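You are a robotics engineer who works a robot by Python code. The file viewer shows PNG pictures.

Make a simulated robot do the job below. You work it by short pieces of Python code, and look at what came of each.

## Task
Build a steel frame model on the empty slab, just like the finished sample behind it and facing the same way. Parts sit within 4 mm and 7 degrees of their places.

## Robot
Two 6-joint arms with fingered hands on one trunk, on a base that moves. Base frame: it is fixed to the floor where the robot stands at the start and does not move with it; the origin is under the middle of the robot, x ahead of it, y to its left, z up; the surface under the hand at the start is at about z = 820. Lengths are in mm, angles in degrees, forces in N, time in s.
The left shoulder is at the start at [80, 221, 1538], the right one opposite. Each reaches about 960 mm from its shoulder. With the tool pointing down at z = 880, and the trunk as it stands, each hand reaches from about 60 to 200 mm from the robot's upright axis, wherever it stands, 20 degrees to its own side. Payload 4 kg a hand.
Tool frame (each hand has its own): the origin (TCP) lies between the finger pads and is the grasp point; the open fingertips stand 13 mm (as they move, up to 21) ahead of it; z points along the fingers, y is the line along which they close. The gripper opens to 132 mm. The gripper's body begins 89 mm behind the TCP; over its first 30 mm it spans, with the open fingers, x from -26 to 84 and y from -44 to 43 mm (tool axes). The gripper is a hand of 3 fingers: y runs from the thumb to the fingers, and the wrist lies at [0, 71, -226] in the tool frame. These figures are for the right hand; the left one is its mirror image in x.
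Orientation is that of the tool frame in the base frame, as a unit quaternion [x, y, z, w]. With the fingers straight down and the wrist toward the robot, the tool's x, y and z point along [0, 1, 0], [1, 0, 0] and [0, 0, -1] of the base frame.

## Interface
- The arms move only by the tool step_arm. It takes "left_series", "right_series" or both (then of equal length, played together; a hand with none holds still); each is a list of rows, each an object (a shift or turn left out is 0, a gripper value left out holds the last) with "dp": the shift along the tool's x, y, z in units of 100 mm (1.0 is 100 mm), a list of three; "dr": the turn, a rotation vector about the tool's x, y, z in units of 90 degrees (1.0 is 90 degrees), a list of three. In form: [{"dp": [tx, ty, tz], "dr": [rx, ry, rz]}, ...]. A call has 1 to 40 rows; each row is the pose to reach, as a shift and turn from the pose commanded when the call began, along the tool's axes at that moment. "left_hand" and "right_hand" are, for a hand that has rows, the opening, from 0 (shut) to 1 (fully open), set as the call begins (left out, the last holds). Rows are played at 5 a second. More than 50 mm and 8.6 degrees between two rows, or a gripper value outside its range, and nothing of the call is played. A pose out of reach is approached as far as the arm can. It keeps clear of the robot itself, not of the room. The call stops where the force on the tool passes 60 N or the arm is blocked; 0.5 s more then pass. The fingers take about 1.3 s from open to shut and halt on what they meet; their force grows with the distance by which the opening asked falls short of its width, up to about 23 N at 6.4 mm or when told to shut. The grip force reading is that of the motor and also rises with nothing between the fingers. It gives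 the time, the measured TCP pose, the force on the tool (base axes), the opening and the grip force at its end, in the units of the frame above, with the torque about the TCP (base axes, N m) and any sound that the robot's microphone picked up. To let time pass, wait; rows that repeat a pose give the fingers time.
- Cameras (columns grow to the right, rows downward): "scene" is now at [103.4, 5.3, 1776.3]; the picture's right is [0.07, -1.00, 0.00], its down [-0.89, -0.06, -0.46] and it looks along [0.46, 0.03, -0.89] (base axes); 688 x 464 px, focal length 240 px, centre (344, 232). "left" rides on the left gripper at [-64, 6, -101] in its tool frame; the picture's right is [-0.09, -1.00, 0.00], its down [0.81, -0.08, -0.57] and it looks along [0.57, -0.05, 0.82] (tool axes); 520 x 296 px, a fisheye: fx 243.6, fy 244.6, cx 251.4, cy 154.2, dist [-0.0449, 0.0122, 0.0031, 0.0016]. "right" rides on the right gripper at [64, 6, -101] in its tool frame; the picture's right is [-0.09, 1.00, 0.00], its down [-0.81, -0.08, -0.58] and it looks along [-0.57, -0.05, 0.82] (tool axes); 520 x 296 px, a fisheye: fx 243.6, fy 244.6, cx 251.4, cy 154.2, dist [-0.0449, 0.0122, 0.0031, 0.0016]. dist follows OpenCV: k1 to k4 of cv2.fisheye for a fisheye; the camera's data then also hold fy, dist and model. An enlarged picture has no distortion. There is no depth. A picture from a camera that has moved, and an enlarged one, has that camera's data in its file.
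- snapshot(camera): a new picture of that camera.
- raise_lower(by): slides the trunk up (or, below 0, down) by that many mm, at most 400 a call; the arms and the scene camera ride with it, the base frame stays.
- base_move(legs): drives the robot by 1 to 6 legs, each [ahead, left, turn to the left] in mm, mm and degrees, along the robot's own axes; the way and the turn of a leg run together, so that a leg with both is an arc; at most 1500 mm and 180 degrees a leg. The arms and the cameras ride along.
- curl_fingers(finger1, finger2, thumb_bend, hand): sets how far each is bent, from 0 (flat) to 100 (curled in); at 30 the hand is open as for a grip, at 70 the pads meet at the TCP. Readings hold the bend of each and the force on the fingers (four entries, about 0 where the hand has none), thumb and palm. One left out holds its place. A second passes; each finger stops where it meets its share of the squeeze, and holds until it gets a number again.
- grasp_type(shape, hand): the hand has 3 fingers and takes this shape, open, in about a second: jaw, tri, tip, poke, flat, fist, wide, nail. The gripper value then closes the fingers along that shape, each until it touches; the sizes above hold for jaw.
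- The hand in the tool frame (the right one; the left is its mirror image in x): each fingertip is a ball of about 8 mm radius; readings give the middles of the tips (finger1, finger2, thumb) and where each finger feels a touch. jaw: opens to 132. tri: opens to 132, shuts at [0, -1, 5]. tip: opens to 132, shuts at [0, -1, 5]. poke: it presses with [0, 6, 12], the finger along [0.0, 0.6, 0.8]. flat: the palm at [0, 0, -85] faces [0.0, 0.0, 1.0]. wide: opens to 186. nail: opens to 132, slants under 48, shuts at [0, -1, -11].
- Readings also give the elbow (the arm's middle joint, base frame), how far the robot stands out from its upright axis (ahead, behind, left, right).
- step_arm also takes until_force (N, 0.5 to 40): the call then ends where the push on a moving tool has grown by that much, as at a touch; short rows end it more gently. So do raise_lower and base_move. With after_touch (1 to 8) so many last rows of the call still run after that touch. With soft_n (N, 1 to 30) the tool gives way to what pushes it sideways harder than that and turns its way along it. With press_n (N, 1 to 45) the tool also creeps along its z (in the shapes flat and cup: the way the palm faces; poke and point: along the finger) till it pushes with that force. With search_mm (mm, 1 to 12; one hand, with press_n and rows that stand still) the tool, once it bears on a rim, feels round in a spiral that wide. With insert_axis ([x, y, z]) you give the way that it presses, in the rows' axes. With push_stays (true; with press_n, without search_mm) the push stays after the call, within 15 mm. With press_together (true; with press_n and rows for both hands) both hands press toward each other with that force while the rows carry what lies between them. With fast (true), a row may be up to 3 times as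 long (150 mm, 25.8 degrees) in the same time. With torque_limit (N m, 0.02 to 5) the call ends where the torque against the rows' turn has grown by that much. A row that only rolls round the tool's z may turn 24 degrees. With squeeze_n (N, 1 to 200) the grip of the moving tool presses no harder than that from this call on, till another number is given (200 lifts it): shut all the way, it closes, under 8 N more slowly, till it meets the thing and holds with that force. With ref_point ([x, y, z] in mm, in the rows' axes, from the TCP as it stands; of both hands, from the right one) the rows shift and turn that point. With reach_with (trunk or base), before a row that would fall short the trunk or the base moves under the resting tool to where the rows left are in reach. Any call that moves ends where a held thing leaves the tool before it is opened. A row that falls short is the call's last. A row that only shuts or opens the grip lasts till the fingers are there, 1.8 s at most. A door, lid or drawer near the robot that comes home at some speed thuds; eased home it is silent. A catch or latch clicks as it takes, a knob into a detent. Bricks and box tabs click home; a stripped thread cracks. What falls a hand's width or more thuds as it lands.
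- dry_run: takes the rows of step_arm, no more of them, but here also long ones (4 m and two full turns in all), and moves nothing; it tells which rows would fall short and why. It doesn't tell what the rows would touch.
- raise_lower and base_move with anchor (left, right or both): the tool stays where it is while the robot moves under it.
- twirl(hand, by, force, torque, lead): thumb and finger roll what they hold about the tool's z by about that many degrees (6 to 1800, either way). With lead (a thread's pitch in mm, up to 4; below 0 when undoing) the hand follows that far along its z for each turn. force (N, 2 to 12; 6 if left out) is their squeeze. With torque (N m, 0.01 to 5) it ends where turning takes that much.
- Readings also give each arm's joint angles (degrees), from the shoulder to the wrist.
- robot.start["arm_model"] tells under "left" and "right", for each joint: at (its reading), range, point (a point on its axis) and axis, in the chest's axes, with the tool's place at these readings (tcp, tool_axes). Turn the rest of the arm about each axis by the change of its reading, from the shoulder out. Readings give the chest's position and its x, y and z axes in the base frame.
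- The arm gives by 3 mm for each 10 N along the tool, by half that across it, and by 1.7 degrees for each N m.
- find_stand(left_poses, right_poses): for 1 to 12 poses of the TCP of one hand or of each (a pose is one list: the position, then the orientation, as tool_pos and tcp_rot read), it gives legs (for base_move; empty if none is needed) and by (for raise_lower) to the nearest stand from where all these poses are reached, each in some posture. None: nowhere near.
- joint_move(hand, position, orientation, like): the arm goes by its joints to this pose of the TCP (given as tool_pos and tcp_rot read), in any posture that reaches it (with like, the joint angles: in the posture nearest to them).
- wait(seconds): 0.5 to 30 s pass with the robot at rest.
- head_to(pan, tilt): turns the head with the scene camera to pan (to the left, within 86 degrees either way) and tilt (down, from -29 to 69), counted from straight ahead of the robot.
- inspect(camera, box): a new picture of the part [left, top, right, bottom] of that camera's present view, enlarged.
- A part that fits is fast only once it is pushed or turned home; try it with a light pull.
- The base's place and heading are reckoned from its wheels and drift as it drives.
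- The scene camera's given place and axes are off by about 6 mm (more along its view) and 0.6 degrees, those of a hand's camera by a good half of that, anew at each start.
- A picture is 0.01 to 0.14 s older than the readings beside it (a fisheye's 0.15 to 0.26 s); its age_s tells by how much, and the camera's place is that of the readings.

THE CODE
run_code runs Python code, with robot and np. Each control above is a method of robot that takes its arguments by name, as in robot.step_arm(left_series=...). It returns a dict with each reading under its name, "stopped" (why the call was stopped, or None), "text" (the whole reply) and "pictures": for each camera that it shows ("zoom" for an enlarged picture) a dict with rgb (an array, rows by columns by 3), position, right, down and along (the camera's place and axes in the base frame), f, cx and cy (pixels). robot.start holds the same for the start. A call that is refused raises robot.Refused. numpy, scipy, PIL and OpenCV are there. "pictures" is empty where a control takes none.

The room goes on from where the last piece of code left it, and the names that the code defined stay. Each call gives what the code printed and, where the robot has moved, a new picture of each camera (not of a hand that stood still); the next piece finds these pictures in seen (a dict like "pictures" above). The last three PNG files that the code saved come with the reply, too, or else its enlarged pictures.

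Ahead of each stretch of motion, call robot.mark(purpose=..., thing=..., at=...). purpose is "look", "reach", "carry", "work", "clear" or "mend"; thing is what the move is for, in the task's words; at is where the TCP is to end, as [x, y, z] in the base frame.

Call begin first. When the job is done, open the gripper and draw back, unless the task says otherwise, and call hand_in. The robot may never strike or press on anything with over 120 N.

Request:
begin()

```text
The code runs in /workdir/runs/start0.
time: 0.0
left_tool_pos: [728.7, 221.6, 1072.8]
left_tcp_rot: [0.686, 0.684, 0.175, 0.175]
left_force: [-0.6, -0.3, 0.1]
left_moment: [0.0, 0.02, 0.01]
left_finger_gap: 132.2
left_grip_force: 0.1
left_shape: jaw
left_bend: [30.0, 30.0, 30.0]
left_finger forces: [0.0, 0.1, 0.1, 0.1, 0.1, 0.1]
left_fingertips: [[-12.7, 73.5, 5.4], [11.6, 73.9, 4.9], [0.2, -75.4, 4.1]]
left_joint angles: [0.0, 37.1, 0.0, 67.0, 0.0, -115.3, 0.0]
left_elbow: [335.8, 220.6, 1261.3]
right_tool_pos: [678.9, -76.2, 1070.9]
right_tcp_rot: [0.708, 0.706, 0.0, 0.0]
right_force: [-0.3, -0.2, -0.6]
right_moment: [0.0, -0.01, -0.02]
right_finger_gap: 131.9
right_grip_force: 0.1
right_shape: jaw
right_bend: [30.0, 30.0, 30.0]
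right_finger forces: [0.0, 0.0, 0.0, 0.1, 0.0, 0.0]
right_fingertips: [[11.6, 73.6, 4.1], [-11.6, 74.0, 5.1], [-0.5, -75.2, 3.6]]
right_joint angles: [-12.2, 65.9, 0.0, 10.1, 8.6, -115.0, 13.1]
right_elbow: [426.6, -142.2, 1419.6]
trunk travel left (down, up): [-791.0, 49.0]
robot x, y, heading: [-0.5, 4.8, 0.1]
stands out: [811.0, 290.0, 293.0, 305.0]
chest position: [6.0, 1.1, 1538.3]
chest axes: [[1.0, 0.0, -0.004], [0.0, 1.0, -0.0004], [0.004, 0.0004, 1.0]]
head pan, tilt: [3.9, 62.4]
at 0 s; pictures: scene, right, left
```

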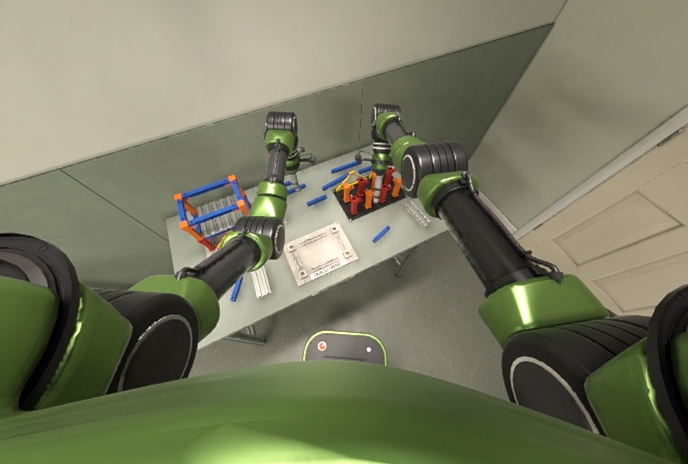

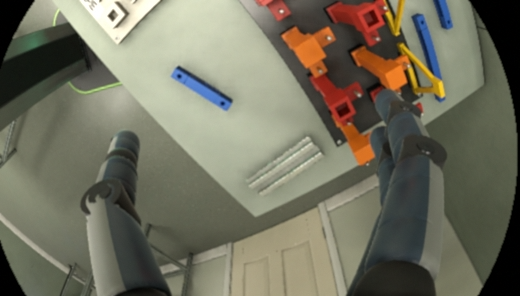

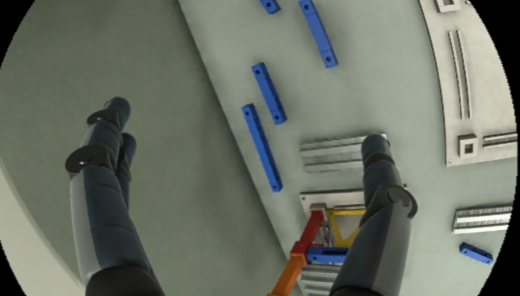

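```python
import os, json
print(robot.start.keys())
print(robot.start['arm_model'])
for k,v in robot.start['pictures'].items():
    print(k, {a:b for a,b in v.items() if a!='rgb'})
r=robot.inspect(camera='scene', box=[160,140,460,350])
print(r['text'])
r=robot.inspect(camera='scene', box=[165,160,275,270])
r=robot.inspect(camera='scene', box=[320,145,440,245])
print(r['pictures']['zoom']['rgb'].shape)
```

```text
dict_keys(['stopped', 'text', 'time', 'left_tool_pos', 'left_tcp_rot', 'left_force', 'left_moment', 'left_finger_gap', 'left_grip_force', 'left_shape', 'left_bend', 'left_finger forces', 'left_fingertips', 'left_joint angles', 'left_elbow', 'right_tool_pos', 'right_tcp_rot', 'right_force', 'right_moment', 'right_finger_gap', 'right_grip_force', 'right_shape', 'right_bend', 'right_finger forces', 'right_fingertips', 'right_joint angles', 'right_elbow', 'trunk travel left (down, up)', 'robot x, y, heading', 'stands out', 'chest position', 'chest axes', 'head pan, tilt', 'pictures', 'arm_model'])
{'left': {'at': [0.0, 37.11, 0.0, 67.01, -0.01, -115.3, -0.01], 'range': [[-107.0, 107.0], [-66.0, 124.0], [0.0, 0.0], [2.0, 147.0], [-164.0, 164.0], [-115.0, 115.0], [-172.0, 172.0]], 'point': [[73.5, 220.1, 104.1], [73.9, 220.2, 0.5], [142.1, 220.2, -88.9], [331.5, 220.3, -274.6], [446.9, 220.3, -284.3], [672.2, 220.2, -226.7], [658.9, 220.3, -295.4]], 'axis': [[-0.004, -0.0004, 1.0], [0.0, -1.0, -0.0004], [0.0, 0.0, 0.0], [0.0, -1.0, -0.0004], [-0.9688, 0.0002, -0.2477], [0.0, -1.0, -0.0006], [0.1901, -0.0006, 0.9818]], 'slides': [False, False, False, False, False, False, False], 'tcp': [719.9, 220.4, -458.2], 'tool_axes': [[0.0001, 1.0, 0.0006], [0.8743, -0.0004, 0.4854], [0.4854, 0.0004, -0.8743]]}, 'right': {'at': [-12.24, 65.89, 0.0, 10.1, 8.61, -114.97, 13.11], 'range':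 [[-107.0, 107.0], [-66.0, 124.0], [0.0, 0.0], [2.0, 147.0], [-164.0, 164.0], [-115.0, 115.0], [-172.0, 172.0]], 'point': [[73.5, -221.5, 104.0], [73.9, -221.5, 0.3], [174.4, -199.7, -45.2], [424.0, -145.6, -116.8], [519.0, -125.0, -179.7], [739.8, -77.2, -235.1], [695.1, -77.2, -289.0]], 'axis': [[0.004, 0.0004, -1.0], [0.2119, -0.9773, 0.0004], [0.0, 0.0, 0.0], [0.2119, -0.9773, 0.0004], [0.9492, 0.2057, -0.2383], [0.1747, -0.9739, -0.145], [-0.638, 0.0002, -0.77]], 'slides': [False, False, False, False, False, False, False], 'tcp': [670.5, -77.1, -461.2], 'tool_axes': [[0.0, 1.0, 0.0002], [1.0, 0.0, 0.0062], [0.0062, 0.0002, -1.0]]}}
scene {'position': array([ 103.4,    5.3, 1776.3]), 'right': array([ 6.820e-02, -9.977e-01,  2.000e-04]), 'down': array([-0.8864, -0.0607, -0.459 ]), 'along': array([ 0.4579,  0.0312, -0.8884]), 'f': 240.0, 'cx': 344.0, 'cy': 232.0, 'age_s': 0.042}
right {'position': array([ 685.3,  -11.8, 1173.1]), 'right': array([ 0.9957, -0.0932, -0.001 ]), 'down': array([-0.0756, -0.8145,  0.5753]), 'along': array([-0.0544, -0.5727, -0.8179]), 'f': 243.6, 'cx': 251.4, 'cy': 154.2, 'fy': 244.6, 'dist': array([-0.0449,  0.0122,  0.0031,  0.0016]), 'model': 'fisheye', 'age_s': 0.178}
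left {'position': array([ 685.5,  157.6, 1165.7]), 'right': array([-0.8744, -0.093 , -0.4763]), 'down': array([-0.3416,  0.8149,  0.4681]), 'along': array([ 0.3446,  0.5721, -0.7443]), 'f': 243.6, 'cx': 251.4, 'cy': 154.2, 'fy': 244.6, 'dist': array([-0.0449,  0.0122,  0.0031,  0.0016]), 'model': 'fisheye', 'age_s': 0.18}
2.21 times; it has an f, cx and cy of its own
(464, 688, 3)
at 0 s; pictures: 002_zoom.png, 003_zoom.png, 004_zoom.png
```

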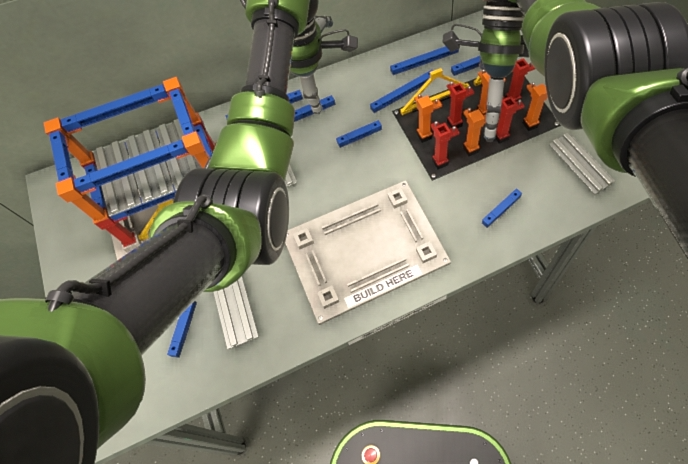

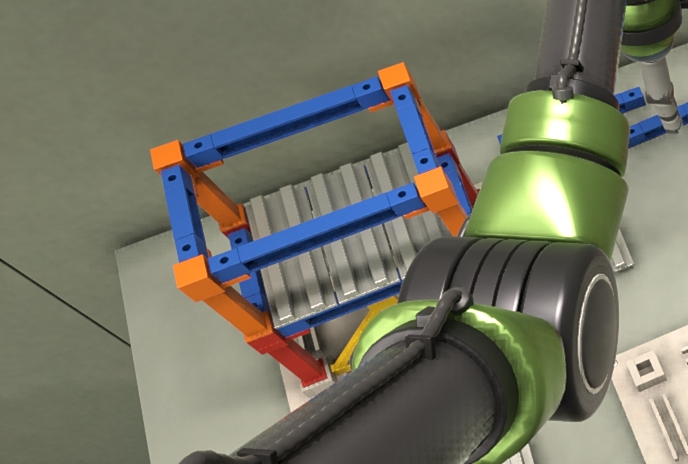

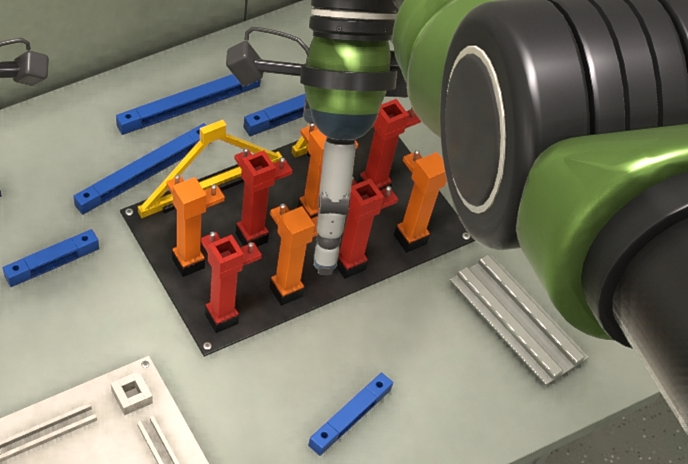

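```python
r=robot.inspect(camera='scene', box=[270,205,384,290])
print(r['text'], {a:b for a,b in r['pictures']['zoom'].items() if a!='rgb'})
r=robot.inspect(camera='left', box=[260,150,460,296])
print(r['text'], {a:b for a,b in r['pictures']['zoom'].items() if a!='rgb'})
r=robot.inspect(camera='right', box=[250,0,460,170])
print(r['pictures']['zoom']['rgb'].shape)
```

```text
5.46 times; it has an f, cx and cy of its own {'position': array([ 103.4,    5.3, 1776.3]), 'right': array([ 6.820e-02, -9.977e-01,  2.000e-04]), 'down': array([-0.8864, -0.0607, -0.459 ]), 'along': array([ 0.4579,  0.0312, -0.8884]), 'f': 1310.0, 'cx': 436.8, 'cy': 147.4, 'age_s': 0.042}
1.47 times; it has an f, cx and cy of its own {'position': array([ 685.5,  157.6, 1165.7]), 'right': array([-0.8744, -0.093 , -0.4763]), 'down': array([-0.3416,  0.8149,  0.4681]), 'along': array([ 0.3446,  0.5721, -0.7443]), 'f': 357.2, 'cx': -12.9, 'cy': 83.7, 'age_s': 0.18}
(520, 520, 3)
at 0 s; pictures: 005_zoom.png, 006_zoom.png, 007_zoom.png
```

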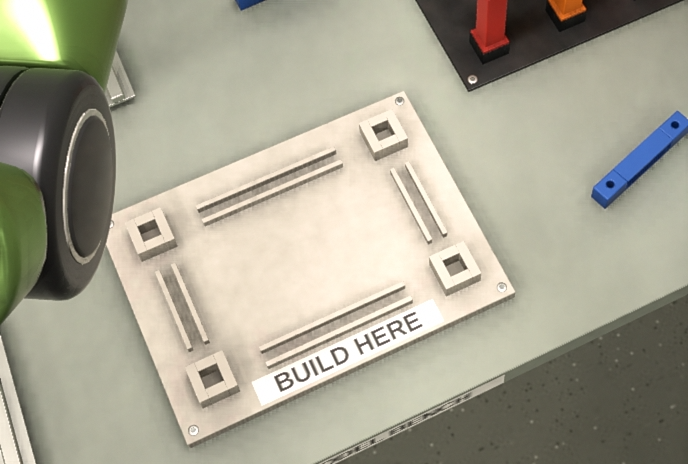

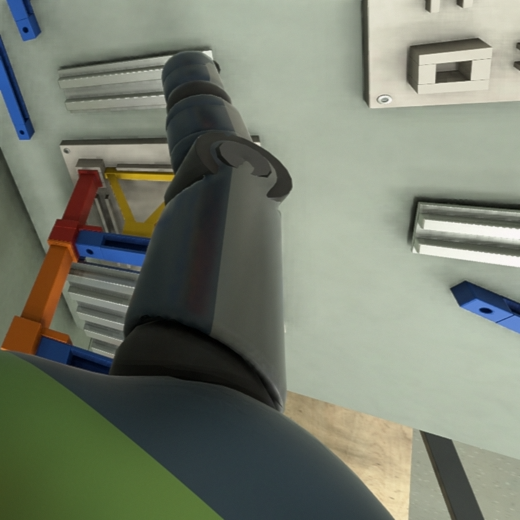

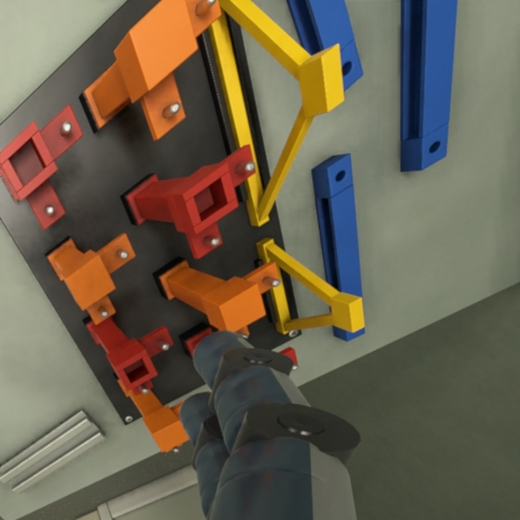

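```python
import cv2, pickle
from PIL import Image
from scipy.spatial.transform import Rotation as Rot, Slerp
np.set_printoptions(precision=1, suppress=True, linewidth=160)
def ray(c,u,v):
    if c.get('model')=='fisheye':
        K=np.array([[c['f'],0,c['cx']],[0,c['fy'],c['cy']],[0,0,1.]])
        x,y=cv2.fisheye.undistortPoints(np.array([[[u,v]]],float),K,np.array(c['dist'],float))[0,0]
    else:
        x=(u-c['cx'])/c['f']; y=(v-c['cy'])/c.get('fy',c['f'])
    d=np.array(c['right'])*x+np.array(c['down'])*y+np.array(c['along'])
    return np.array(c['position'],float), d/np.linalg.norm(d)
def onz(c,u,v,z):
    o,d=ray(c,u,v); return o+d*(z-o[2])/d[2]
def proj(c,P):
    P=np.atleast_2d(np.array(P,float))-np.array(c['position'])
    X=np.stack([P@c['right'],P@c['down'],P@c['along']],1)
    if c.get('model')=='fisheye':
        r=np.hypot(X[:,0],X[:,1]); th=np.arctan2(r,X[:,2]); k=c['dist']
        td=th*(1+k[0]*th**2+k[1]*th**4+k[2]*th**6+k[3]*th**8)
        s=td/np.maximum(r,1e-9)
        return np.stack([c['cx']+c['f']*X[:,0]*s,c['cy']+c['fy']*X[:,1]*s],1)
    return np.stack([c['cx']+c['f']*X[:,0]/X[:,2],c['cy']+c.get('fy',c['f'])*X[:,1]/X[:,2]],1)
def tri(obs):
    A=np.zeros((3,3));b=np.zeros(3)
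    rs=[ray(*o) for o in obs]
    for o,d in rs:
        M=np.eye(3)-np.outer(d,d);A+=M;b+=M@o
    p=np.linalg.solve(A,b)
    return p,[float(np.linalg.norm(np.cross(p-o,d))) for o,d in rs]
def zoom(cam,box):
    return robot.inspect(camera=cam,box=[int(b) for b in box])['pictures']['zoom']
S0=robot.start['pictures']['scene'];L0=robot.start['pictures']['left'];R0=robot.start['pictures']['right']
c=zoom('scene',[270,205,384,290])
for n,(u,v) in dict(FL=(211,372),FR=(455,262),BR=(383,129),BL=(150,229)).items():
    print(n,onz(c,u,v,840))
for n,(u,v) in dict(FL=(190,445),FR=(515,292),BR=(404,92)).items():
    print(n,onz(c,u,v,828))
for n,(u,v) in dict(t1=(198,347),t2=(448,230),t3=(166,219),t4=(360,147)).items():
    print(n,onz(S0,u,v,820))
for n,(u,v) in dict(s1=(178,196),s2=(232,178),s3=(184,224),s4=(241,203)).items():
    print(n,onz(S0,u,v,1030))
print(robot.start['text'])
```

```text
FL [388.2 191.9 840. ]
FR [487.9  17.4 840. ]
BR [599.8  82.8 840. ]
BL [499.3 256.3 840. ]
FL [336.2 201.5 828. ]
FR [471.1 -30.1 828. ]
BR [642.1  69.4 828. ]
t1 [ 96.2 530.7 820. ]
t2 [ 638.4 -427.9  820. ]
t3 [607.6 862.8 820. ]
t4 [1126.3  -12.9  820. ]
s1 [ 598.4  670.3 1030. ]
s2 [ 697.9  490.5 1030. ]
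s3 [ 481.1  602.1 1030. ]
s4 [ 583.4  423.4 1030. ]
time: 0.0
left_tool_pos: [728.7, 221.6, 1072.8]
left_tcp_rot: [0.686, 0.684, 0.175, 0.175]
left_force: [-0.6, -0.3, 0.1]
left_moment: [0.0, 0.02, 0.01]
left_finger_gap: 132.2
left_grip_force: 0.1
left_shape: jaw
left_bend: [30.0, 30.0, 30.0]
left_finger forces: [0.0, 0.1, 0.1, 0.1, 0.1, 0.1]
left_fingertips: [[-12.7, 73.5, 5.4], [11.6, 73.9, 4.9], [0.2, -75.4, 4.1]]
left_joint angles: [0.0, 37.1, 0.0, 67.0, 0.0, -115.3, 0.0]
left_elbow: [335.8, 220.6, 1261.3]
right_tool_pos: [678.9, -76.2, 1070.9]
right_tcp_rot: [0.708, 0.706, 0.0, 0.0]
right_force: [-0.3, -0.2, -0.6]
right_moment: [0.0, -0.01, -0.02]
right_finger_gap: 131.9
right_grip_force: 0.1
right_shape: jaw
right_bend: [30.0, 30.0, 30.0]
right_finger forces: [0.0, 0.0, 0.0, 0.1, 0.0, 0.0]
right_fingertips: [[11.6, 73.6, 4.1], [-11.6, 74.0, 5.1], [-0.5, -75.2, 3.6]]
right_joint angles: [-12.2, 65.9, 0.0, 10.1, 8.6, -115.0, 13.1]
right_elbow: [426.6, -142.2, 1419.6]
trunk travel left (down, up): [-791.0, 49.0]
robot x, y, heading: [-0.5, 4.8, 0.1]
stands out: [811.0, 290.0, 293.0, 305.0]
chest position: [6.0, 1.1, 1538.3]
chest axes: [[1.0, 0.0, -0.004], [0.0, 1.0, -0.0004], [0.004, 0.0004, 1.0]]
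head pan, tilt: [3.9, 62.4]
at 0 s; pictures: 008_zoom.png
```

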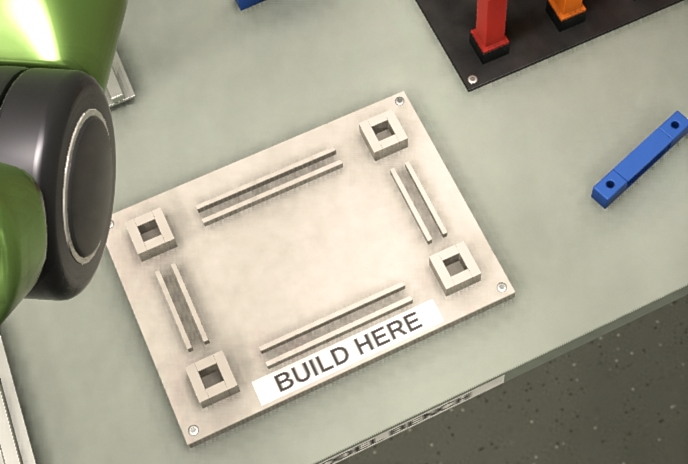

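```python
a0=np.radians(29.8)
def toT(p): return np.array([p[0]*np.cos(a0)+p[1]*np.sin(a0),-p[0]*np.sin(a0)+p[1]*np.cos(a0),p[2]])
for n,(cam,u,v,z) in dict(bRF=(S0,381,234,835),b2=(S0,317,200,835),b3=(S0,335,183,835),b4=(S0,346,166,835),b5=(S0,365,170,835),bLF=(S0,236,289,835),shL=(S0,260,283,825),shR=(S0,418,213,825),
   lb1a=(L0,248,108,835),lb1b=(L0,277,188,835),lb2a=(L0,258,68,835),lb2b=(L0,281,119,835),lb3a=(L0,306,4,835),lb3b=(L0,331,62,835),lb4=(L0,272,6,835),lsh1=(L0,302,158,825),lsh2=(L0,388,150,825),
   rackFL=(S0,354,219,825),rackBL=(S0,339,191,825),rackFR=(S0,402,200,825),base=(S0,345,332,300),base0=(S0,345,332,200),leg1=(S0,265,340,0),leg2=(S0,397,277,0)).items():
    p=onz(cam,u,v,z); print(n,p,toT(p))
AM=robot.start['arm_model']
def fk(hand,q):
    m=AM[hand]; R=np.eye(3); t=np.zeros(3); pts=[]
    for i in range(7):
        ax=np.array(m['axis'][i],float); p=np.array(m['point'][i],float)
        pts.append(R@p+t)
        if np.linalg.norm(ax)<0.5: continue
        Ri=Rot.from_rotvec(ax/np.linalg.norm(ax)*np.radians(q[i]-m['at'][i])).as_matrix()
        t=R@(p-Ri@p)+t; R=R@Ri
    return R@np.array(m['tcp'])+t, R@np.array(m['tool_axes']).T, np.array(pts)
print(fk('right',robot.start['right_joint angles']))
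print(fk('left',[0,0,0,0,0,0,0]));print(fk('right',[0,0,0,0,0,0,0]))
r=robot.inspect(camera='scene', box=[200,240,310,350])
r=robot.inspect(camera='scene', box=[290,240,420,370])
```

```text
bRF [ 589.8 -124.6  835. ] [ 449.9 -401.2  835. ]
b2 [750.2 177.7 835. ] [ 739.3 -218.6  835. ]
b3 [857.1 101.3 835. ] [ 794.1 -338.1  835. ]
b4 [970.7  54.2 835. ] [ 869.2 -435.4  835. ]
b5 [950.6 -44.1 835. ] [ 803.  -510.7  835. ]
bLF [307.9 444.8 835. ] [488.2 233.  835. ]
shL [340.4 359.9 825. ] [474.2 143.1 825. ]
shR [ 716.5 -298.   825. ] [ 473.7 -614.7  825. ]
lb1a [854.4 324.5 835. ] [ 902.6 -143.   835. ]
lb1b [777.9 464.1 835. ] [905.7  16.1 835. ]
lb2a [844.  252.7 835. ] [ 858.  -200.1  835. ]
lb2b [794.3 325.3 835. ] [ 851.  -112.5  835. ]
lb3a [783.6 143.1 835. ] [ 751.1 -265.2  835. ]
lb3b [736.4 216.7 835. ] [ 746.7 -177.9  835. ]
lb4 [832.8 153.2 835. ] [ 798.8 -280.9  835. ]
lsh1 [748.4 387.6 825. ] [842.  -35.6 825. ]
lsh2 [618.8 317.6 825. ] [694.8 -31.9 825. ]
rackFL [663.9  -2.5 825. ] [ 574.8 -332.1  825. ]
rackBL [817.4  78.5 825. ] [ 748.3 -338.1  825. ]
rackFR [ 784.9 -226.8  825. ] [ 568.4 -586.9  825. ]
base [224.9   7.7 300. ] [ 199.  -105.1  300. ]
base0 [233.1   7.9 200. ] [ 206.2 -109.   200. ]
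leg1 [162.7 544.3   0. ] [411.7 391.5   0. ]
leg2 [ 662.6 -360.2    0. ] [ 396.  -641.9    0. ]
(array([ 670.6,  -77.5, -461.1]), array([[ 0.,  1.,  0.],
       [ 1., -0.,  0.],
       [ 0.,  0., -1.]]), array([[  73.5, -221.5,  104. ],
       [  73.9, -221.5,    0.3],
       [ 174.4, -199.8,  -45.2],
       [ 424.1, -145.8, -116.7],
       [ 519.1, -125.3, -179.6],
       [ 739.9,  -77.7, -235. ],
       [ 695.2,  -77.6, -288.9]]))
(array([ 168.4,  220.5, -934.3]), array([[-0. ,  0.8,  0.6],
       [ 1. , -0. ,  0. ],
       [ 0. ,  0.6, -0.8]]), array([[  73.5,  220.1,  104.1],
       [  73.9,  220.2,    0.5],
       [  74.3,  220.2, -111.9],
       [ 113.3,  220.3, -374.3],
       [  75.8,  220.4, -483.9],
       [  76.7,  220.4, -716.4],
       [  77. ,  220.5, -786.4]]))
(array([ 168.6, -221. , -934.6]), array([[ 0. ,  0.8,  0.6],
       [ 1. , -0. ,  0. ],
       [ 0. ,  0.6, -0.8]]), array([[  73.5, -221.5,  104. ],
       [  73.9, -221.5,    0.3],
       [  74.4, -221.4, -112.2],
       [ 113.3, -221.3, -374.5],
       [  75.8, -221.2, -484.1],
       [  76.8, -221.1, -716.7],
       [  77. , -221.1, -786.7]]))
at 0 s; pictures: 009_zoom.png, 010_zoom.png
```

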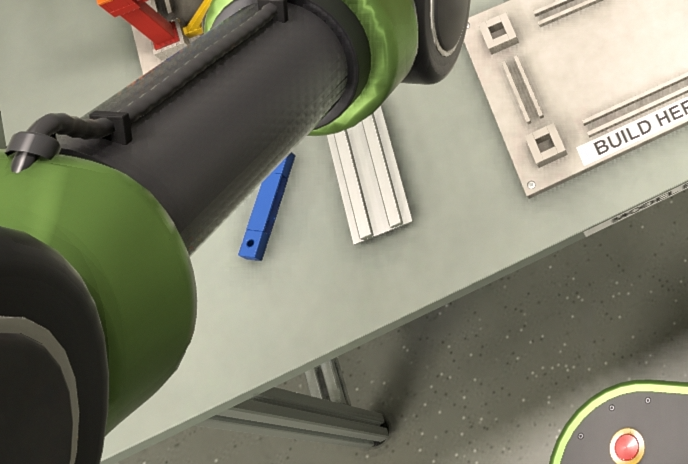

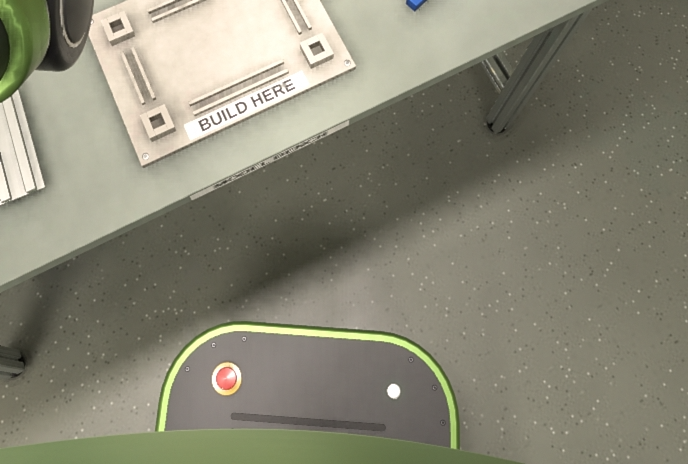

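```python
WT=np.array([0,70.7,-225.6])
_z={h:fk(h,[0]*7) for h in('left','right')}
def Rz(a): a=np.radians(a); return np.array([[np.cos(a),-np.sin(a),0],[np.sin(a),np.cos(a),0],[0,0,1]])
def Ry(a): a=np.radians(a); return np.array([[np.cos(a),0,np.sin(a)],[0,1,0],[-np.sin(a),0,np.cos(a)]])
def Rx(a): a=np.radians(a); return np.array([[1,0,0],[0,np.cos(a),-np.sin(a)],[0,np.sin(a),np.cos(a)]])
def down(yaw): # tool y points along yaw (0 = +x), tool z down
    return Rz(yaw)@np.array([[0,1,0],[1,0,0],[0,0,-1.]])
LIM=np.array(AM['left']['range'])
def ik(hand,p,R):
    # p,R in chest axes ; returns list of solutions
    t0,R0_,pts=_z[hand]; sg=1 if hand=='left' else -1
    sh=pts[1]; el=pts[3]; wr=pts[5]
    w=p+R@(R0_.T@(wr-t0)); d=w-sh
    out=[]
    u=(el-sh)[[0,2]]; v=(wr-el)[[0,2]]; l1=np.linalg.norm(u); l2=np.linalg.norm(v)
    a1=np.arctan2(u[0],-u[1]); a2=np.arctan2(v[0],-v[1])
    for back in (0,1):
        yaw=np.degrees(np.arctan2(d[1],d[0])); r=np.hypot(d[0],d[1])
        if back: yaw=(yaw+360)%360-180; r=-r
        D=np.hypot(r,d[2]); ce=(D*D-l1*l1-l2*l2)/(2*l1*l2)
        if abs(ce)>1: continue
        e=np.arccos(ce); q4=np.degrees(e+a1-a2)
        q2=np.degrees(np.arctan2(r,-d[2])-np.arctan2(l2*np.sin(e),l1+l2*np.cos(e))-a1)
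        Rf=Rz(yaw)@Ry(-(q2+q4))
        M=Rf.T@R@R0_.T  # = Rz(a)Ry(-q6)Rz(c)
        b=np.degrees(np.arccos(np.clip(M[2,2],-1,1)))
        for s in (1,-1):
            A=np.degrees(np.arctan2(s*M[1,2],s*M[0,2])); C=np.degrees(np.arctan2(s*M[2,1],-s*M[2,0]))
            q=np.array([sg*yaw,q2,0,q4,sg*A,-s*b,sg*C])
            m=np.minimum(q-LIM[:,0],LIM[:,1]-q); m[2]=99
            out.append((m.min(),q))
    out.sort(key=lambda x:-x[0]); return out
for h in('left','right'):
    q=robot.start[h+'_joint angles']; p,R,_=fk(h,q); print(q,ik(h,p,R)[:2])
def yaws(hand,pT,stand,H,marg=3):
    p=np.array([pT[0]-stand[0]-6,pT[1]-stand[1],pT[2]-H]); s=''
    for y in range(-180,180,15):
        so=ik(hand,p,down(y))
        s+= ('#' if so[0][1][5]<0 else 'o') if so and so[0][0]>marg else '.'
    return s
pts=dict(FL=(432,-26,940),FR=(432,-226,940),BL=(562,-26,940),BR=(562,-226,940),FLhi=(432,-26,1090),FRhi=(432,-226,1090),BLhi=(562,-26,1090),BRhi=(562,-226,1090),bRF=(450,-401,830),b2=(745,-220,830),b3=(794,-338,830),b4=(869,-435,830),b5=(803,-511,830),bLF=(488,233,830),lb1=(904,-63,830),lb2=(855,-156,830),shL=(474,143,830),shR=(474,-615,830),shB=(768,-34,830),r1=(600,-370,930),r2=(670,-570,930),r2hi=(670,-570,1060))
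for stand,H in [((100,-170),1400),((130,-170),1330)]:
    print(stand,H,'    -180  -90   0     90')
    for n,p in pts.items(): print('%5s'%n,yaws('left',p,stand,H),yaws('right',p,stand,H))
```

```text
[0.0, 37.1, 0.0, 67.0, 0.0, -115.3, 0.0] [(np.float64(-0.3009384004573832), array([   0. ,   37.1,    0. ,   67. ,   -0. , -115.3,    0. ])), (np.float64(-15.997378442031987), array([   0. ,   37.1,    0. ,   67. ,  180. ,  115.3, -180. ]))]
[-12.2, 65.9, 0.0, 10.1, 8.6, -115.0, 13.1] [(np.float64(-2.039109079849922), array([ -12.2,   64. ,    0. ,   14. ,    8.7, -117. ,   13.4])), (np.float64(-7.263917455319188), array([ -12.2,   64. ,    0. ,   14. , -171.3,  117. , -166.6]))]
(100, -170) 1400     -180  -90   0     90
   FL ####..............#####. ###..#####.............#
   FR ###.............#####.## ##.#####..............##
   BL #####.............#####. ###.######...........###
   BR ####............#####..# #..####..............###
 FLhi ........................ .##..##.................
 FRhi ......................#. ........................
 BLhi .#....................#. ##..####...............#
 BRhi #..................##..# #..#....................
  bRF #####........#######.### .######...........######
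   b2 #####............#####.# #.########.......#######
   b3 ........................ .#######..........######
   b4 ........................ .##...................##
   b5 ........................ ######............#####.
  bLF ##.######...........#### ...#.#..................
  lb1 ........................ ........................
  lb2 ........................ ........................
  shL #.######...........##### ####.#######..........##
  shR ........................ #####..........######..#
  shB ########........#######. ##.##...................
   r1 #####.........#######.## .#####.............#####
   r2 ........................ #####............#####..
 r2hi ........................ ####...............###..
(130, -170) 1330     -180  -90   0     90
   FL ........................ ####.####...............
   FR #................###..## ........................
   BL .###................###. ###.#####.............##
   BR ###..............####..# #..###................##
 FLhi ........................ ........................
 FRhi ........................ ........................
 BLhi ........................ ........................
 BRhi ........................ ........................
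  bRF ###...........######.### .#####.............#####
   b2 #######........#######.# #.#######.........######
   b3 ##................####.# .########........#######
   b4 ........................ .#####............######
   b5 ........................ ########.......########.
  bLF ##.#####.............### ####.#####..............
  lb1 ####................###. ........................
  lb2 #####.............#####. #.#####..............###
  shL #.#####.............#### ####.########........###
  shR .................##.###. ####............#####.##
  shB .######..........######. ##.######............###
   r1 ###............######.## ..###...............####
   r2 ........................ ####..............####..
 r2hi ..................##..## ##..................##..
at 0 s; pictures: none, as the robot has not moved
```

```python
pts2=dict(FL=(432,-26,940),FR=(432,-226,940),BL=(562,-26,940),BR=(562,-226,940),FLhi=(432,-26,1060),FRhi=(432,-226,1060),BLhi=(562,-26,1060),BRhi=(562,-226,1060),Fhi=(432,-126,1060),Bhi=(562,-126,1060),Lhi=(497,-26,1060),Rhi=(497,-226,1060),r1=(600,-370,930),r2=(670,-570,930),r2hi=(670,-570,1060))
for stand,H in [((50,-150),1480),((50,-150),1580),((100,-150),1580),((0,-150),1580)]:
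    print(stand,H,'    -180  -90   0     90')
    for n,p in pts2.items(): print('%5s'%n,yaws('left',p,stand,H),yaws('right',p,stand,H))
```

```text
(50, -150) 1480     -180  -90   0     90
   FL #####............######. ###.#######..........###
   FR ####...........######.## ##.#####............####
   BL ######...........######. ##..#######........#####
   BR ######.........#######.# #.######...........#####
 FLhi ####...............####. ###..####..............#
 FRhi ##...............####.## #..####...............##
 BLhi #####..............####. ##..#####............###
 BRhi ####.............####..# #..####..............###
  Fhi ###...............####.# ##..####..............##
  Bhi ####..............####.. ##.#####.............###
  Lhi ####...............####. ###.#####.............##
  Rhi ###..............####..# #..####..............###
   r1 ###.............#####.## .######...........######
   r2 ........................ ########....#.#########.
 r2hi ........................ #####............#####..
(50, -150) 1580     -180  -90   0     90
   FL #######.........#######. ###.#########......#####
   FR ######.......########.## ##.#######........######
   BL ########.......########. ###.#######........#####
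   BR #########...##########.# #.########.......#######
 FLhi #####............######. ###.######...........###
 FRhi ####...........######.## ##.#####............####
 BLhi ######...........######. ##..######..........####
 BRhi #####..........#######.# #.######...........#####
  Fhi ####............######.# ###.#####............###
  Bhi #####...........######.# ##.######...........####
  Lhi ######...........######. ###.######...........###
  Rhi ####...........######..# #..#####............####
   r1 ....................#.#. .#########.....#########
   r2 ........................ #####............######.
 r2hi ........................ #######........########.
(100, -150) 1580     -180  -90   0     90
   FL #######.........######## ####.#######........####
   FR #####........########.## ##.#######.........#####
   BL ########........#######. ###.####################
   BR #######......########### #.########........######
 FLhi #####............######. ###..#####............##
 FRhi ###............######.## ##.#####.............###
 BLhi ######...........######. ###.######..........####
 BRhi #####..........######..# #.######............####
  Fhi ####............#####..# ###.#####............###
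  Bhi #####...........######.# ##.######...........####
  Lhi #####............######. ###.######...........###
  Rhi ####...........######.## ##.#####............####
   r1 ##...............####.## .########.......########
   r2 ........................ ########......##########
 r2hi ........................ ######..........######..
(0, -150) 1580     -180  -90   0     90
   FL #######.........#######. ###.#########.....######
   FR #######......########.## ##########........######
   BL ##########....#########. ##.#####.............###
   BR #####..........#######.# #.######################
 FLhi #####............######. ###.######...........###
 FRhi ####...........######.## #..#####............####
 BLhi ######...........######. ##.#########......######
 BRhi ######.........#######.# #.######...........#####
  Fhi #####...........######.# ##.######............###
  Bhi ######..........######.. ##.#######.........#####
  Lhi ######...........######. ###.######..........####
  Rhi #####..........#######.# #.######...........#####
   r1 ........................ .##########...##########
   r2 ........................ ###.................###.
 r2hi ........................ #######........########.
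at 0 s; pictures: none, as the robot has not moved
```

```python
c1=zoom('right',[315,0,395,70])
c2=zoom('right',[300,60,380,140])
c3=zoom('left',[285,185,375,275])
for c in (c1,c2,c3): print({a:b for a,b in c.items() if a!='rgb'},c['rgb'].shape)
```

```text
{'position': array([ 685.3,  -11.8, 1173.1]), 'right': array([ 1. , -0.1, -0. ]), 'down': array([-0.1, -0.8,  0.6]), 'along': array([-0.1, -0.6, -0.8]), 'f': 937.4, 'cx': -263.7, 'cy': 852.7, 'age_s': 0.178} (520, 520, 3)
{'position': array([ 685.3,  -11.8, 1173.1]), 'right': array([ 1. , -0.1, -0. ]), 'down': array([-0.1, -0.8,  0.6]), 'along': array([-0.1, -0.6, -0.8]), 'f': 1207.8, 'cx': -245.3, 'cy': 574.7, 'age_s': 0.178} (520, 520, 3)
{'position': array([ 685.5,  157.6, 1165.7]), 'right': array([-0.9, -0.1, -0.5]), 'down': array([-0.3,  0.8,  0.5]), 'along': array([ 0.3,  0.6, -0.7]), 'f': 1058.5, 'cx': -148.4, 'cy': -132.8, 'age_s': 0.18} (520, 520, 3)
at 0 s; pictures: 011_zoom.png, 012_zoom.png, 013_zoom.png
```

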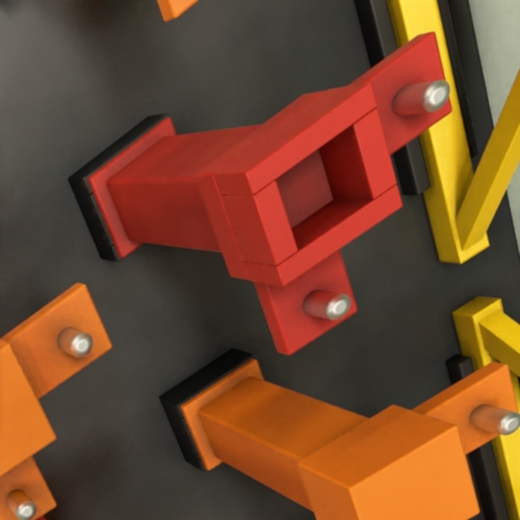

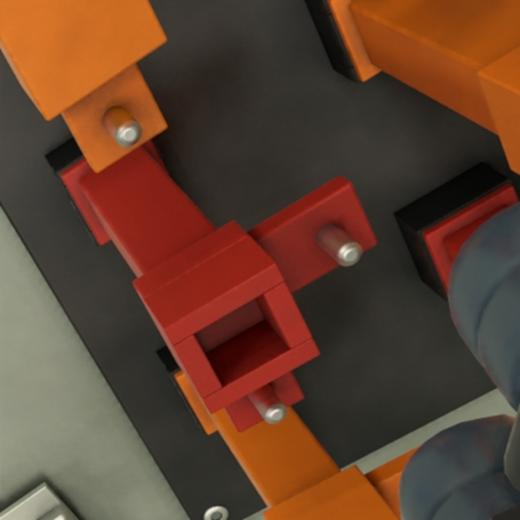

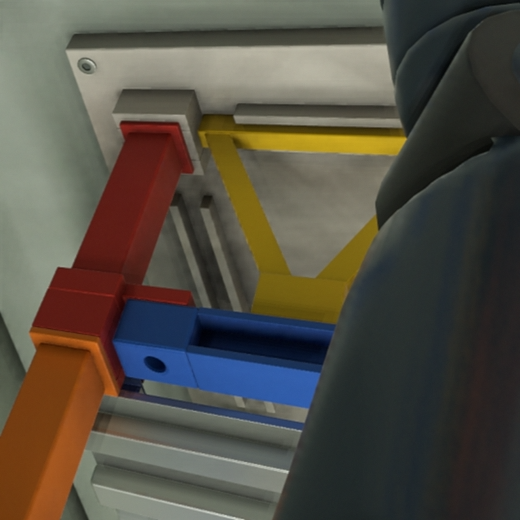

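```python
c1=zoom('scene',[285,140,399,217])
c2=zoom('right',[370,0,470,130])
c3=zoom('left',[225,0,400,200])
```

```text
at 0 s; pictures: 014_zoom.png, 015_zoom.png, 016_zoom.png
```

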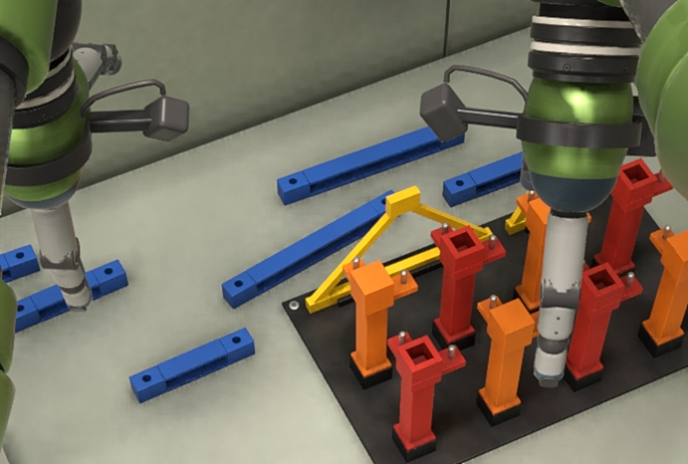

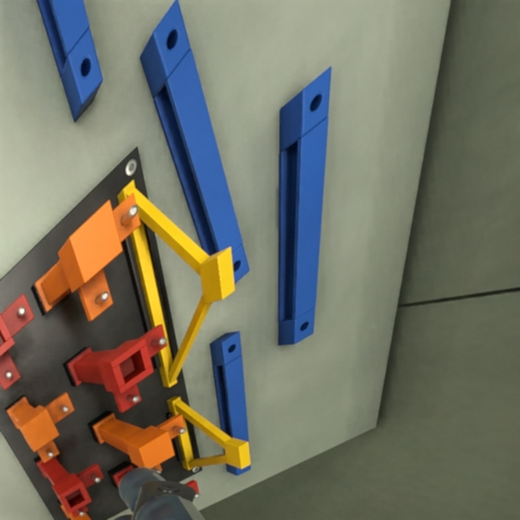

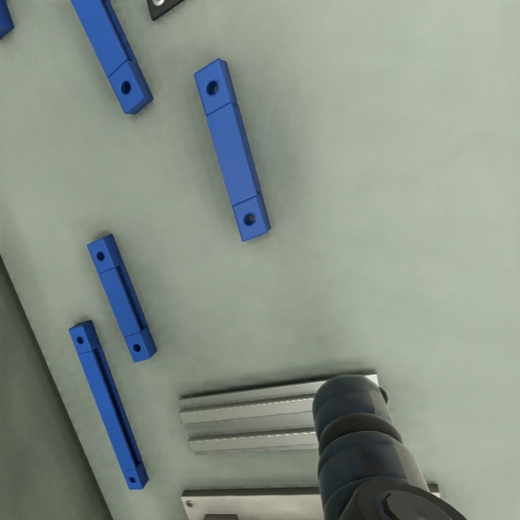

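```python
def beam(c,a,b,z=836):
    A=toT(onz(c,*a,z));B=toT(onz(c,*b,z)); d=B-A
    return (A+B)/2, round(np.linalg.norm(d),1), round(np.degrees(np.arctan2(d[1],d[0])),1)
print('b2',beam(c1,(239,340),(148,381)),beam(c3,(213,88),(250,219)))
print('b3',beam(c2,(237,266),(172,39)))
print('b4',beam(c2,(304,326),(316,102)))
print('lb2',beam(c3,(100,257),(137,348)))
print('lb1',beam(c3,(81,339),(132,479)))
print('brace L',beam(c2,(171,382),(129,188),834),beam(c1,(490,233),(311,303),834))
print('brace S',beam(c2,(192,467),(176,402),834))
print(tri([(c1,403,193),(c2,226,270)]))
print('pins',[ (toT(p),e) for p,e in [tri([(c1,401,335),(R0,277,0))]) if False else tri([(c1,356,262),(c2,133,211)]),tri([(c1,406,276),(c2,104,297)]),tri([(c1,445,228),(c2,162,342)]),tri([(c1,494,241),(c2,136,400)])]])
print('b5',toT(onz(c2,232,348,836)),toT(onz(c1,461,186,836)), toT(onz(c2,240,473,825)))
cz=zoom('scene',[345,170,459,247])
```

```text
Traceback (most recent call last):
  File "code9", line 13
    print('pins',[ (toT(p),e) for p,e in [tri([(c1,401,335),(R0,277,0))]) if False else tri([(c1,356,262),(c2,133,211)]),tri([(c1,406,276),(c2,104,297)]),tri([(c1,445,228),(c2,162,342)]),tri([(c1,494,241),(c2,136,400)])]])
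                                                                      ^
SyntaxError: closing parenthesis ')' does not match opening parenthesis '['
at 0 s; pictures: none, as the robot has not moved
```

```python
def beam(c,a,b,z=836):
    A=toT(onz(c,*a,z));B=toT(onz(c,*b,z)); d=B-A
    return (A+B)/2, round(np.linalg.norm(d),1), round(np.degrees(np.arctan2(d[1],d[0])),1)
print('b2',beam(c1,(239,340),(148,381)),beam(c3,(213,88),(250,219)))
print('b3',beam(c2,(237,266),(172,39)))
print('b4',beam(c2,(304,326),(316,102)))
print('lb2',beam(c3,(100,257),(137,348)))
print('lb1',beam(c3,(81,339),(132,479)))
print('brace L',beam(c2,(171,382),(129,188),834),beam(c1,(490,233),(311,303),834))
print('brace S',beam(c2,(192,467),(176,402),834))
for o in [[(c1,403,193),(c2,226,270)],[(c1,356,262),(c2,133,211)],[(c1,406,276),(c2,104,297)],[(c1,445,228),(c2,162,342)],[(c1,494,241),(c2,136,400)],[(c1,294,305),(c2,131,167)],[(c1,294,186),(c2,316,102)]]:
    p,e=tri(o); print(toT(p),np.array(e))
print('b5',toT(onz(c2,232,348,836)),toT(onz(c1,461,186,836)), toT(onz(c2,240,473,825)))
cz=zoom('scene',[345,170,459,247])
```

```text
b2 (array([ 739.6, -219.2,  836. ]), np.float64(79.7), np.float64(93.4)) (array([ 749.6, -221.3,  836. ]), np.float64(77.6), np.float64(92.5))
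b3 (array([ 815.8, -353.7,  836. ]), np.float64(149.4), np.float64(100.2))
b4 (array([ 881.5, -439.5,  836. ]), np.float64(148.6), np.float64(88.9))
lb2 (array([ 858.5, -154.7,  836. ]), np.float64(77.6), np.float64(93.5))
lb1 (array([907.3, -61.5, 836. ]), np.float64(147.1), np.float64(88.8))
brace L (array([ 762.5, -407.4,  834. ]), np.float64(162.5), np.float64(90.1)) (array([ 751.4, -408.2,  834. ]), np.float64(163.8), np.float64(90.1))
brace S (array([ 764.4, -559.7,  834. ]), np.float64(93.6), np.float64(91.4))
[ 755.8 -406.   924.3] [3.7 3.7]
[ 712.6 -344.7  923.1] [3.7 3.7]
[ 688.6 -373.8  916.2] [3.7 3.7]
[ 729.1 -430.2  896.1] [2.2 2.2]
[ 702.3 -461.4  892.6] [0.2 0.2]
[ 770.9 -316.7  818.1] [3.8 3.8]
[ 868.  -363.9  843.9] [6.1 6.1]
b5 [ 819.6 -492.4  836. ] [ 805.2 -491.1  836. ] [ 823.  -660.5  825. ]
at 0 s; pictures: 017_zoom.png
```

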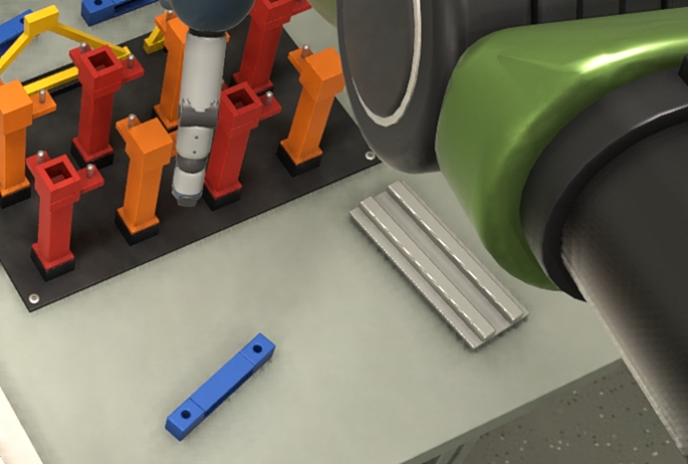

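```python
from scipy.optimize import least_squares
cc=zoom('right',[315,0,395,70])
def fromT(p): p=np.array(p,float); return np.stack([p[...,0]*np.cos(a0)-p[...,1]*np.sin(a0),p[...,0]*np.sin(a0)+p[...,1]*np.cos(a0),p[...,2]],-1)
def model(x):
    X,Y,Z,yaw,h,hi,hh,zp,zb,bl,bw,zf,fl=x
    P=[(-h,h,0),(h,h,0),(h,-h,0),(-h,-h,0),(-hi,hi,0),(hi,hi,0),(hi,-hi,0),(-hi,-hi,0),(-h,h,-hh),(-h,-h,-hh),(26,0,-zp),(0,-26,-zp),(bl,bw,-zb),(bl,-bw,-zb),(-bw,-bl,-zb),(bw,-bl,-zb),(-fl,fl,-zf),(fl,fl,-zf),(-fl,-fl,-zf)]
    return fromT(np.array(P)@Rz(yaw).T+[X,Y,Z])
uv=np.array([(247,172),(371,85),(402,199),(279,285),(277,182),(354,124),(372,196),(297,250),(200,176),(230,273),(436,95),(337,307),(434,32),(451,113),(286,354),(357,310),(87,180),(172,120),(123,256)])
s=least_squares(lambda x:(proj(cc,model(x))-uv).ravel(),[690,-440,930,0,13,8,20,8,16,35,8,90,12])
print(dict(zip('X,Y,Z,yaw,h,hi,hh,zp,zb,bl,bw,zf,fl'.split(','),np.round(s.x,1))));print(s.fun.reshape(-1,2).T)
c4=zoom('right',[275,15,355,95])
c5=zoom('right',[385,50,455,120])
```

```text
{'X': np.float64(684.5), 'Y': np.float64(-417.2), 'Z': np.float64(945.1), 'yaw': np.float64(0.3), 'h': np.float64(11.6), 'hi': np.float64(7.3), 'hh': np.float64(24.7), 'zp': np.float64(9.1), 'zb': np.float64(19.9), 'bl': np.float64(33.4), 'bw': np.float64(7.9), 'zf': np.float64(100.1), 'fl': np.float64(11.6)}
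[[ 0.5 -1.4 -1.8  4.6 -0.8 -1.7  0.2  1.3 -2.9  2.4 -0.1  0.2 -1.  -0.3  1.5 -0.1  3.4 -2.4 -0.9]
 [-0.1 -1.   6.3 -1.5 -3.8  0.1  3.2 -0.6 -2.   2.1  0.   0.2 -0.9 -0.3  0.4 -0.4 -1.6 -1.8  1.2]]
at 0 s; pictures: 018_zoom.png, 019_zoom.png, 020_zoom.png
```

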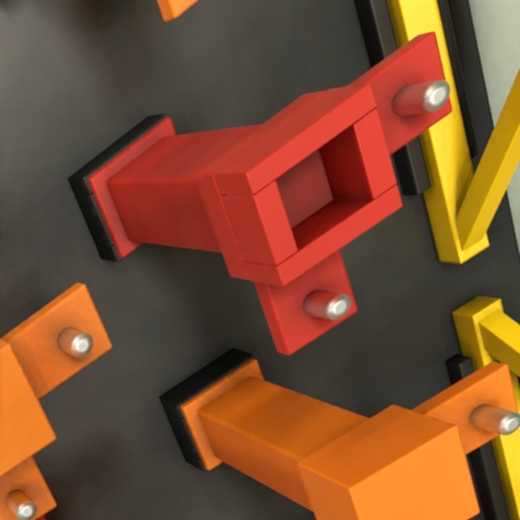

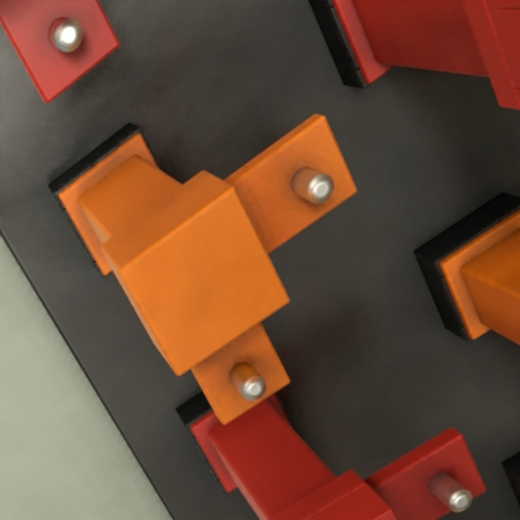

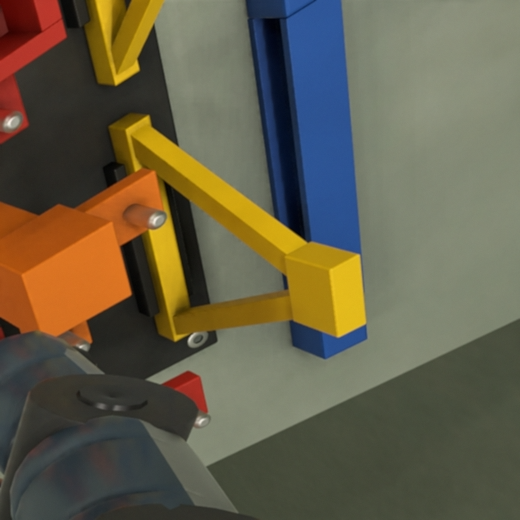

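```python
for n,uv in dict(rF1=(58,174),oF2=(151,136),rF3=(242,100),oF4=(322,62),oB1=(12,100),rB2=(100,62)).items(): print(n,toT(onz(cz,*uv,942)))
print('bRF',beam(cz,(258,349),(185,414)))
print('shR',[toT(onz(cz,*p,823)) for p in [(350,213),(400,181),(528,318),(476,348)]])
print('wall',[toT(onz(S0,*p,0)) for p in [(470,190),(500,300),(530,240)]])
def marg(hand,p,yaw,stand,dz=(0,20),Hs=range(1200,1590,10)):
    best=(-99,None)
    for H in Hs:
        m=99
        for d in dz:
            so=ik(hand,np.array([p[0]-stand[0]-6,p[1]-stand[1],p[2]+d-H]),down(yaw))
            m=min(m,min(so[0][0],so[0][1][3]-15) if so else -99)
        if m>best[0]: best=(m,H)
    return best
rack=dict(rF1=(612,-345),oF2=(612,-420),rF3=(612,-495),oF4=(612,-570),oB1=(687,-345),rB2=(687,-420),oB3=(687,-495),rB4=(687,-570))
soc=dict(FL=(432,-26),FR=(432,-226),BL=(562,-26),BR=(562,-226))
def rep(stand):
    print('stand',stand)
    for h in('left','right'):
        print(' ',h,'pick', ' '.join('%s:%d/%d'%(n,marg(h,(*p,932),-90,stand)[0],marg(h,(*p,932),0,stand)[0]) for n,p in rack.items()))
        for z in(940,1040):
            print(' ',h,z,' '.join('%s:%d/%d'%(n,marg(h,(*p,z),-90+r,stand)[0],marg(h,(*p,z),(r+180)%360-180,stand)[0]) for (n,p),r in zip(soc.items(),(0,90,-90,180))))
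for st in [(110,-420),(60,-420),(110,-300),(60,-300),(110,-200),(60,-200)]: rep(st)
```

```text
rF1 [ 602.  -343.6  942. ]
oF2 [ 602.3 -417.9  942. ]
rF3 [ 601.7 -492.1  942. ]
oF4 [ 606.2 -562.3  942. ]
oB1 [ 674.  -343.2  942. ]
rB2 [ 677.  -416.3  942. ]
bRF (array([ 451.3, -405.7,  836. ]), np.float64(78.1), np.float64(107.1))
shR [array([ 541.2, -575.9,  823. ]), array([ 549.7, -628.1,  823. ]), array([ 401.7, -646. ,  823. ]), array([ 397.4, -595.8,  823. ])]
wall [array([  803.6, -1675.2,     0. ]), array([  -77.6, -1224.9,     0. ]), array([  186.3, -1786.2,     0. ])]
stand (110, -420)
  left pick rF1:9/-7 oF2:8/-2 rF3:9/5 oF4:7/3 oB1:17/1 rB2:16/1 oB3:10/-2 rB4:3/-4
  left 940 FL:37/-12 FR:-17/17 BL:27/32 BR:18/-1
  left 1040 FL:21/-27 FR:-27/4 BL:21/19 BR:5/-3
  right pick rF1:44/5 oF2:38/-2 rF3:31/-7 oF4:24/-10 oB1:41/-2 rB2:40/1 oB3:34/1 rB4:28/0
  right 940 FL:24/6 FR:6/-3 BL:28/29 BR:5/47
  right 1040 FL:20/6 FR:-7/-19 BL:28/29 BR:-6/36
stand (60, -420)
  left pick rF1:14/-1 oF2:14/2 rF3:11/0 oF4:5/-1 oB1:19/-5 rB2:14/-6 oB3:7/-8 rB4:-1/-99
  left 940 FL:35/-12 FR:-18/17 BL:23/32 BR:19/-2
  left 1040 FL:21/-27 FR:-34/4 BL:18/20 BR:7/-3
  right pick rF1:43/0 oF2:39/2 rF3:32/-1 oF4:26/-5 oB1:36/-8 rB2:36/-6 oB3:34/-5 rB4:30/-2
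  right 940 FL:27/0 FR:7/1 BL:17/28 BR:2/46
  right 1040 FL:27/0 FR:-7/-15 BL:18/28 BR:2/41
stand (110, -300)
  left pick rF1:8/1 oF2:9/5 rF3:2/1 oF4:-7/-3 oB1:12/0 rB2:6/-2 oB3:-2/-8 rB4:-99/-99
  left 940 FL:21/-17 FR:-13/35 BL:4/21 BR:30/23
  left 1040 FL:8/-28 FR:-29/20 BL:2/8 BR:17/17
  right pick rF1:34/-6 oF2:27/-9 rF3:20/-11 oF4:15/-11 oB1:36/1 rB2:30/0 oB3:24/-1 rB4:20/-1
  right 940 FL:29/15 FR:-4/-8 BL:41/40 BR:2/43
  right 1040 FL:22/0 FR:-17/-23 BL:39/36 BR:-12/34
stand (60, -300)
  left pick rF1:14/1 oF2:6/0 rF3:0/-4 oF4:-99/-99 oB1:10/-8 rB2:3/-12 oB3:-99/-99 rB4:-99/-99
  left 940 FL:20/-17 FR:-14/32 BL:2/22 BR:30/19
  left 1040 FL:8/-34 FR:-29/19 BL:0/9 BR:17/14
  right pick rF1:35/0 oF2:29/-4 rF3:23/-5 oF4:18/-5 oB1:35/-4 rB2:32/-3 oB3:29/-4 rB4:24/-3
  right 940 FL:36/11 FR:-4/-4 BL:40/40 BR:8/39
  right 1040 FL:28/2 FR:-18/-19 BL:40/40 BR:-7/31
stand (110, -200)
  left pick rF1:8/4 oF2:0/1 rF3:-99/-5 oF4:-99/-99 oB1:4/-5 rB2:-7/-12 oB3:-99/-99 rB4:-99/-99
  left 940 FL:7/-17 FR:-7/41 BL:2/11 BR:39/37
  left 1040 FL:-5/-28 FR:-21/25 BL:0/0 BR:26/29
  right pick rF1:25/-10 oF2:18/-11 rF3:13/-10 oF4:9/-7 oB1:28/0 rB2:23/-1 oB3:19/0 rB4:17/1
  right 940 FL:35/4 FR:-10/-6 BL:49/49 BR:2/30
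  right 1040 FL:27/-9 FR:-25/-20 BL:36/37 BR:-10/23
stand (60, -200)
  left pick rF1:5/-2 oF2:-4/-6 rF3:-99/-99 oF4:-99/-99 oB1:0/-15 rB2:-99/-99 oB3:-99/-99 rB4:-99/-99
  left 940 FL:8/-17 FR:-8/41 BL:1/14 BR:39/33
  left 1040 FL:-3/-34 FR:-22/28 BL:0/1 BR:26/26
  right pick rF1:27/-4 oF2:21/-6 rF3:17/-5 oF4:14/-1 oB1:31/-2 rB2:28/-4 oB3:23/-2 rB4:18/-5
  right 940 FL:41/4 FR:-11/-2 BL:46/47 BR:7/26
  right 1040 FL:32/-9 FR:-26/-16 BL:40/38 BR:-6/20
at 0 s; pictures: none, as the robot has not moved
```

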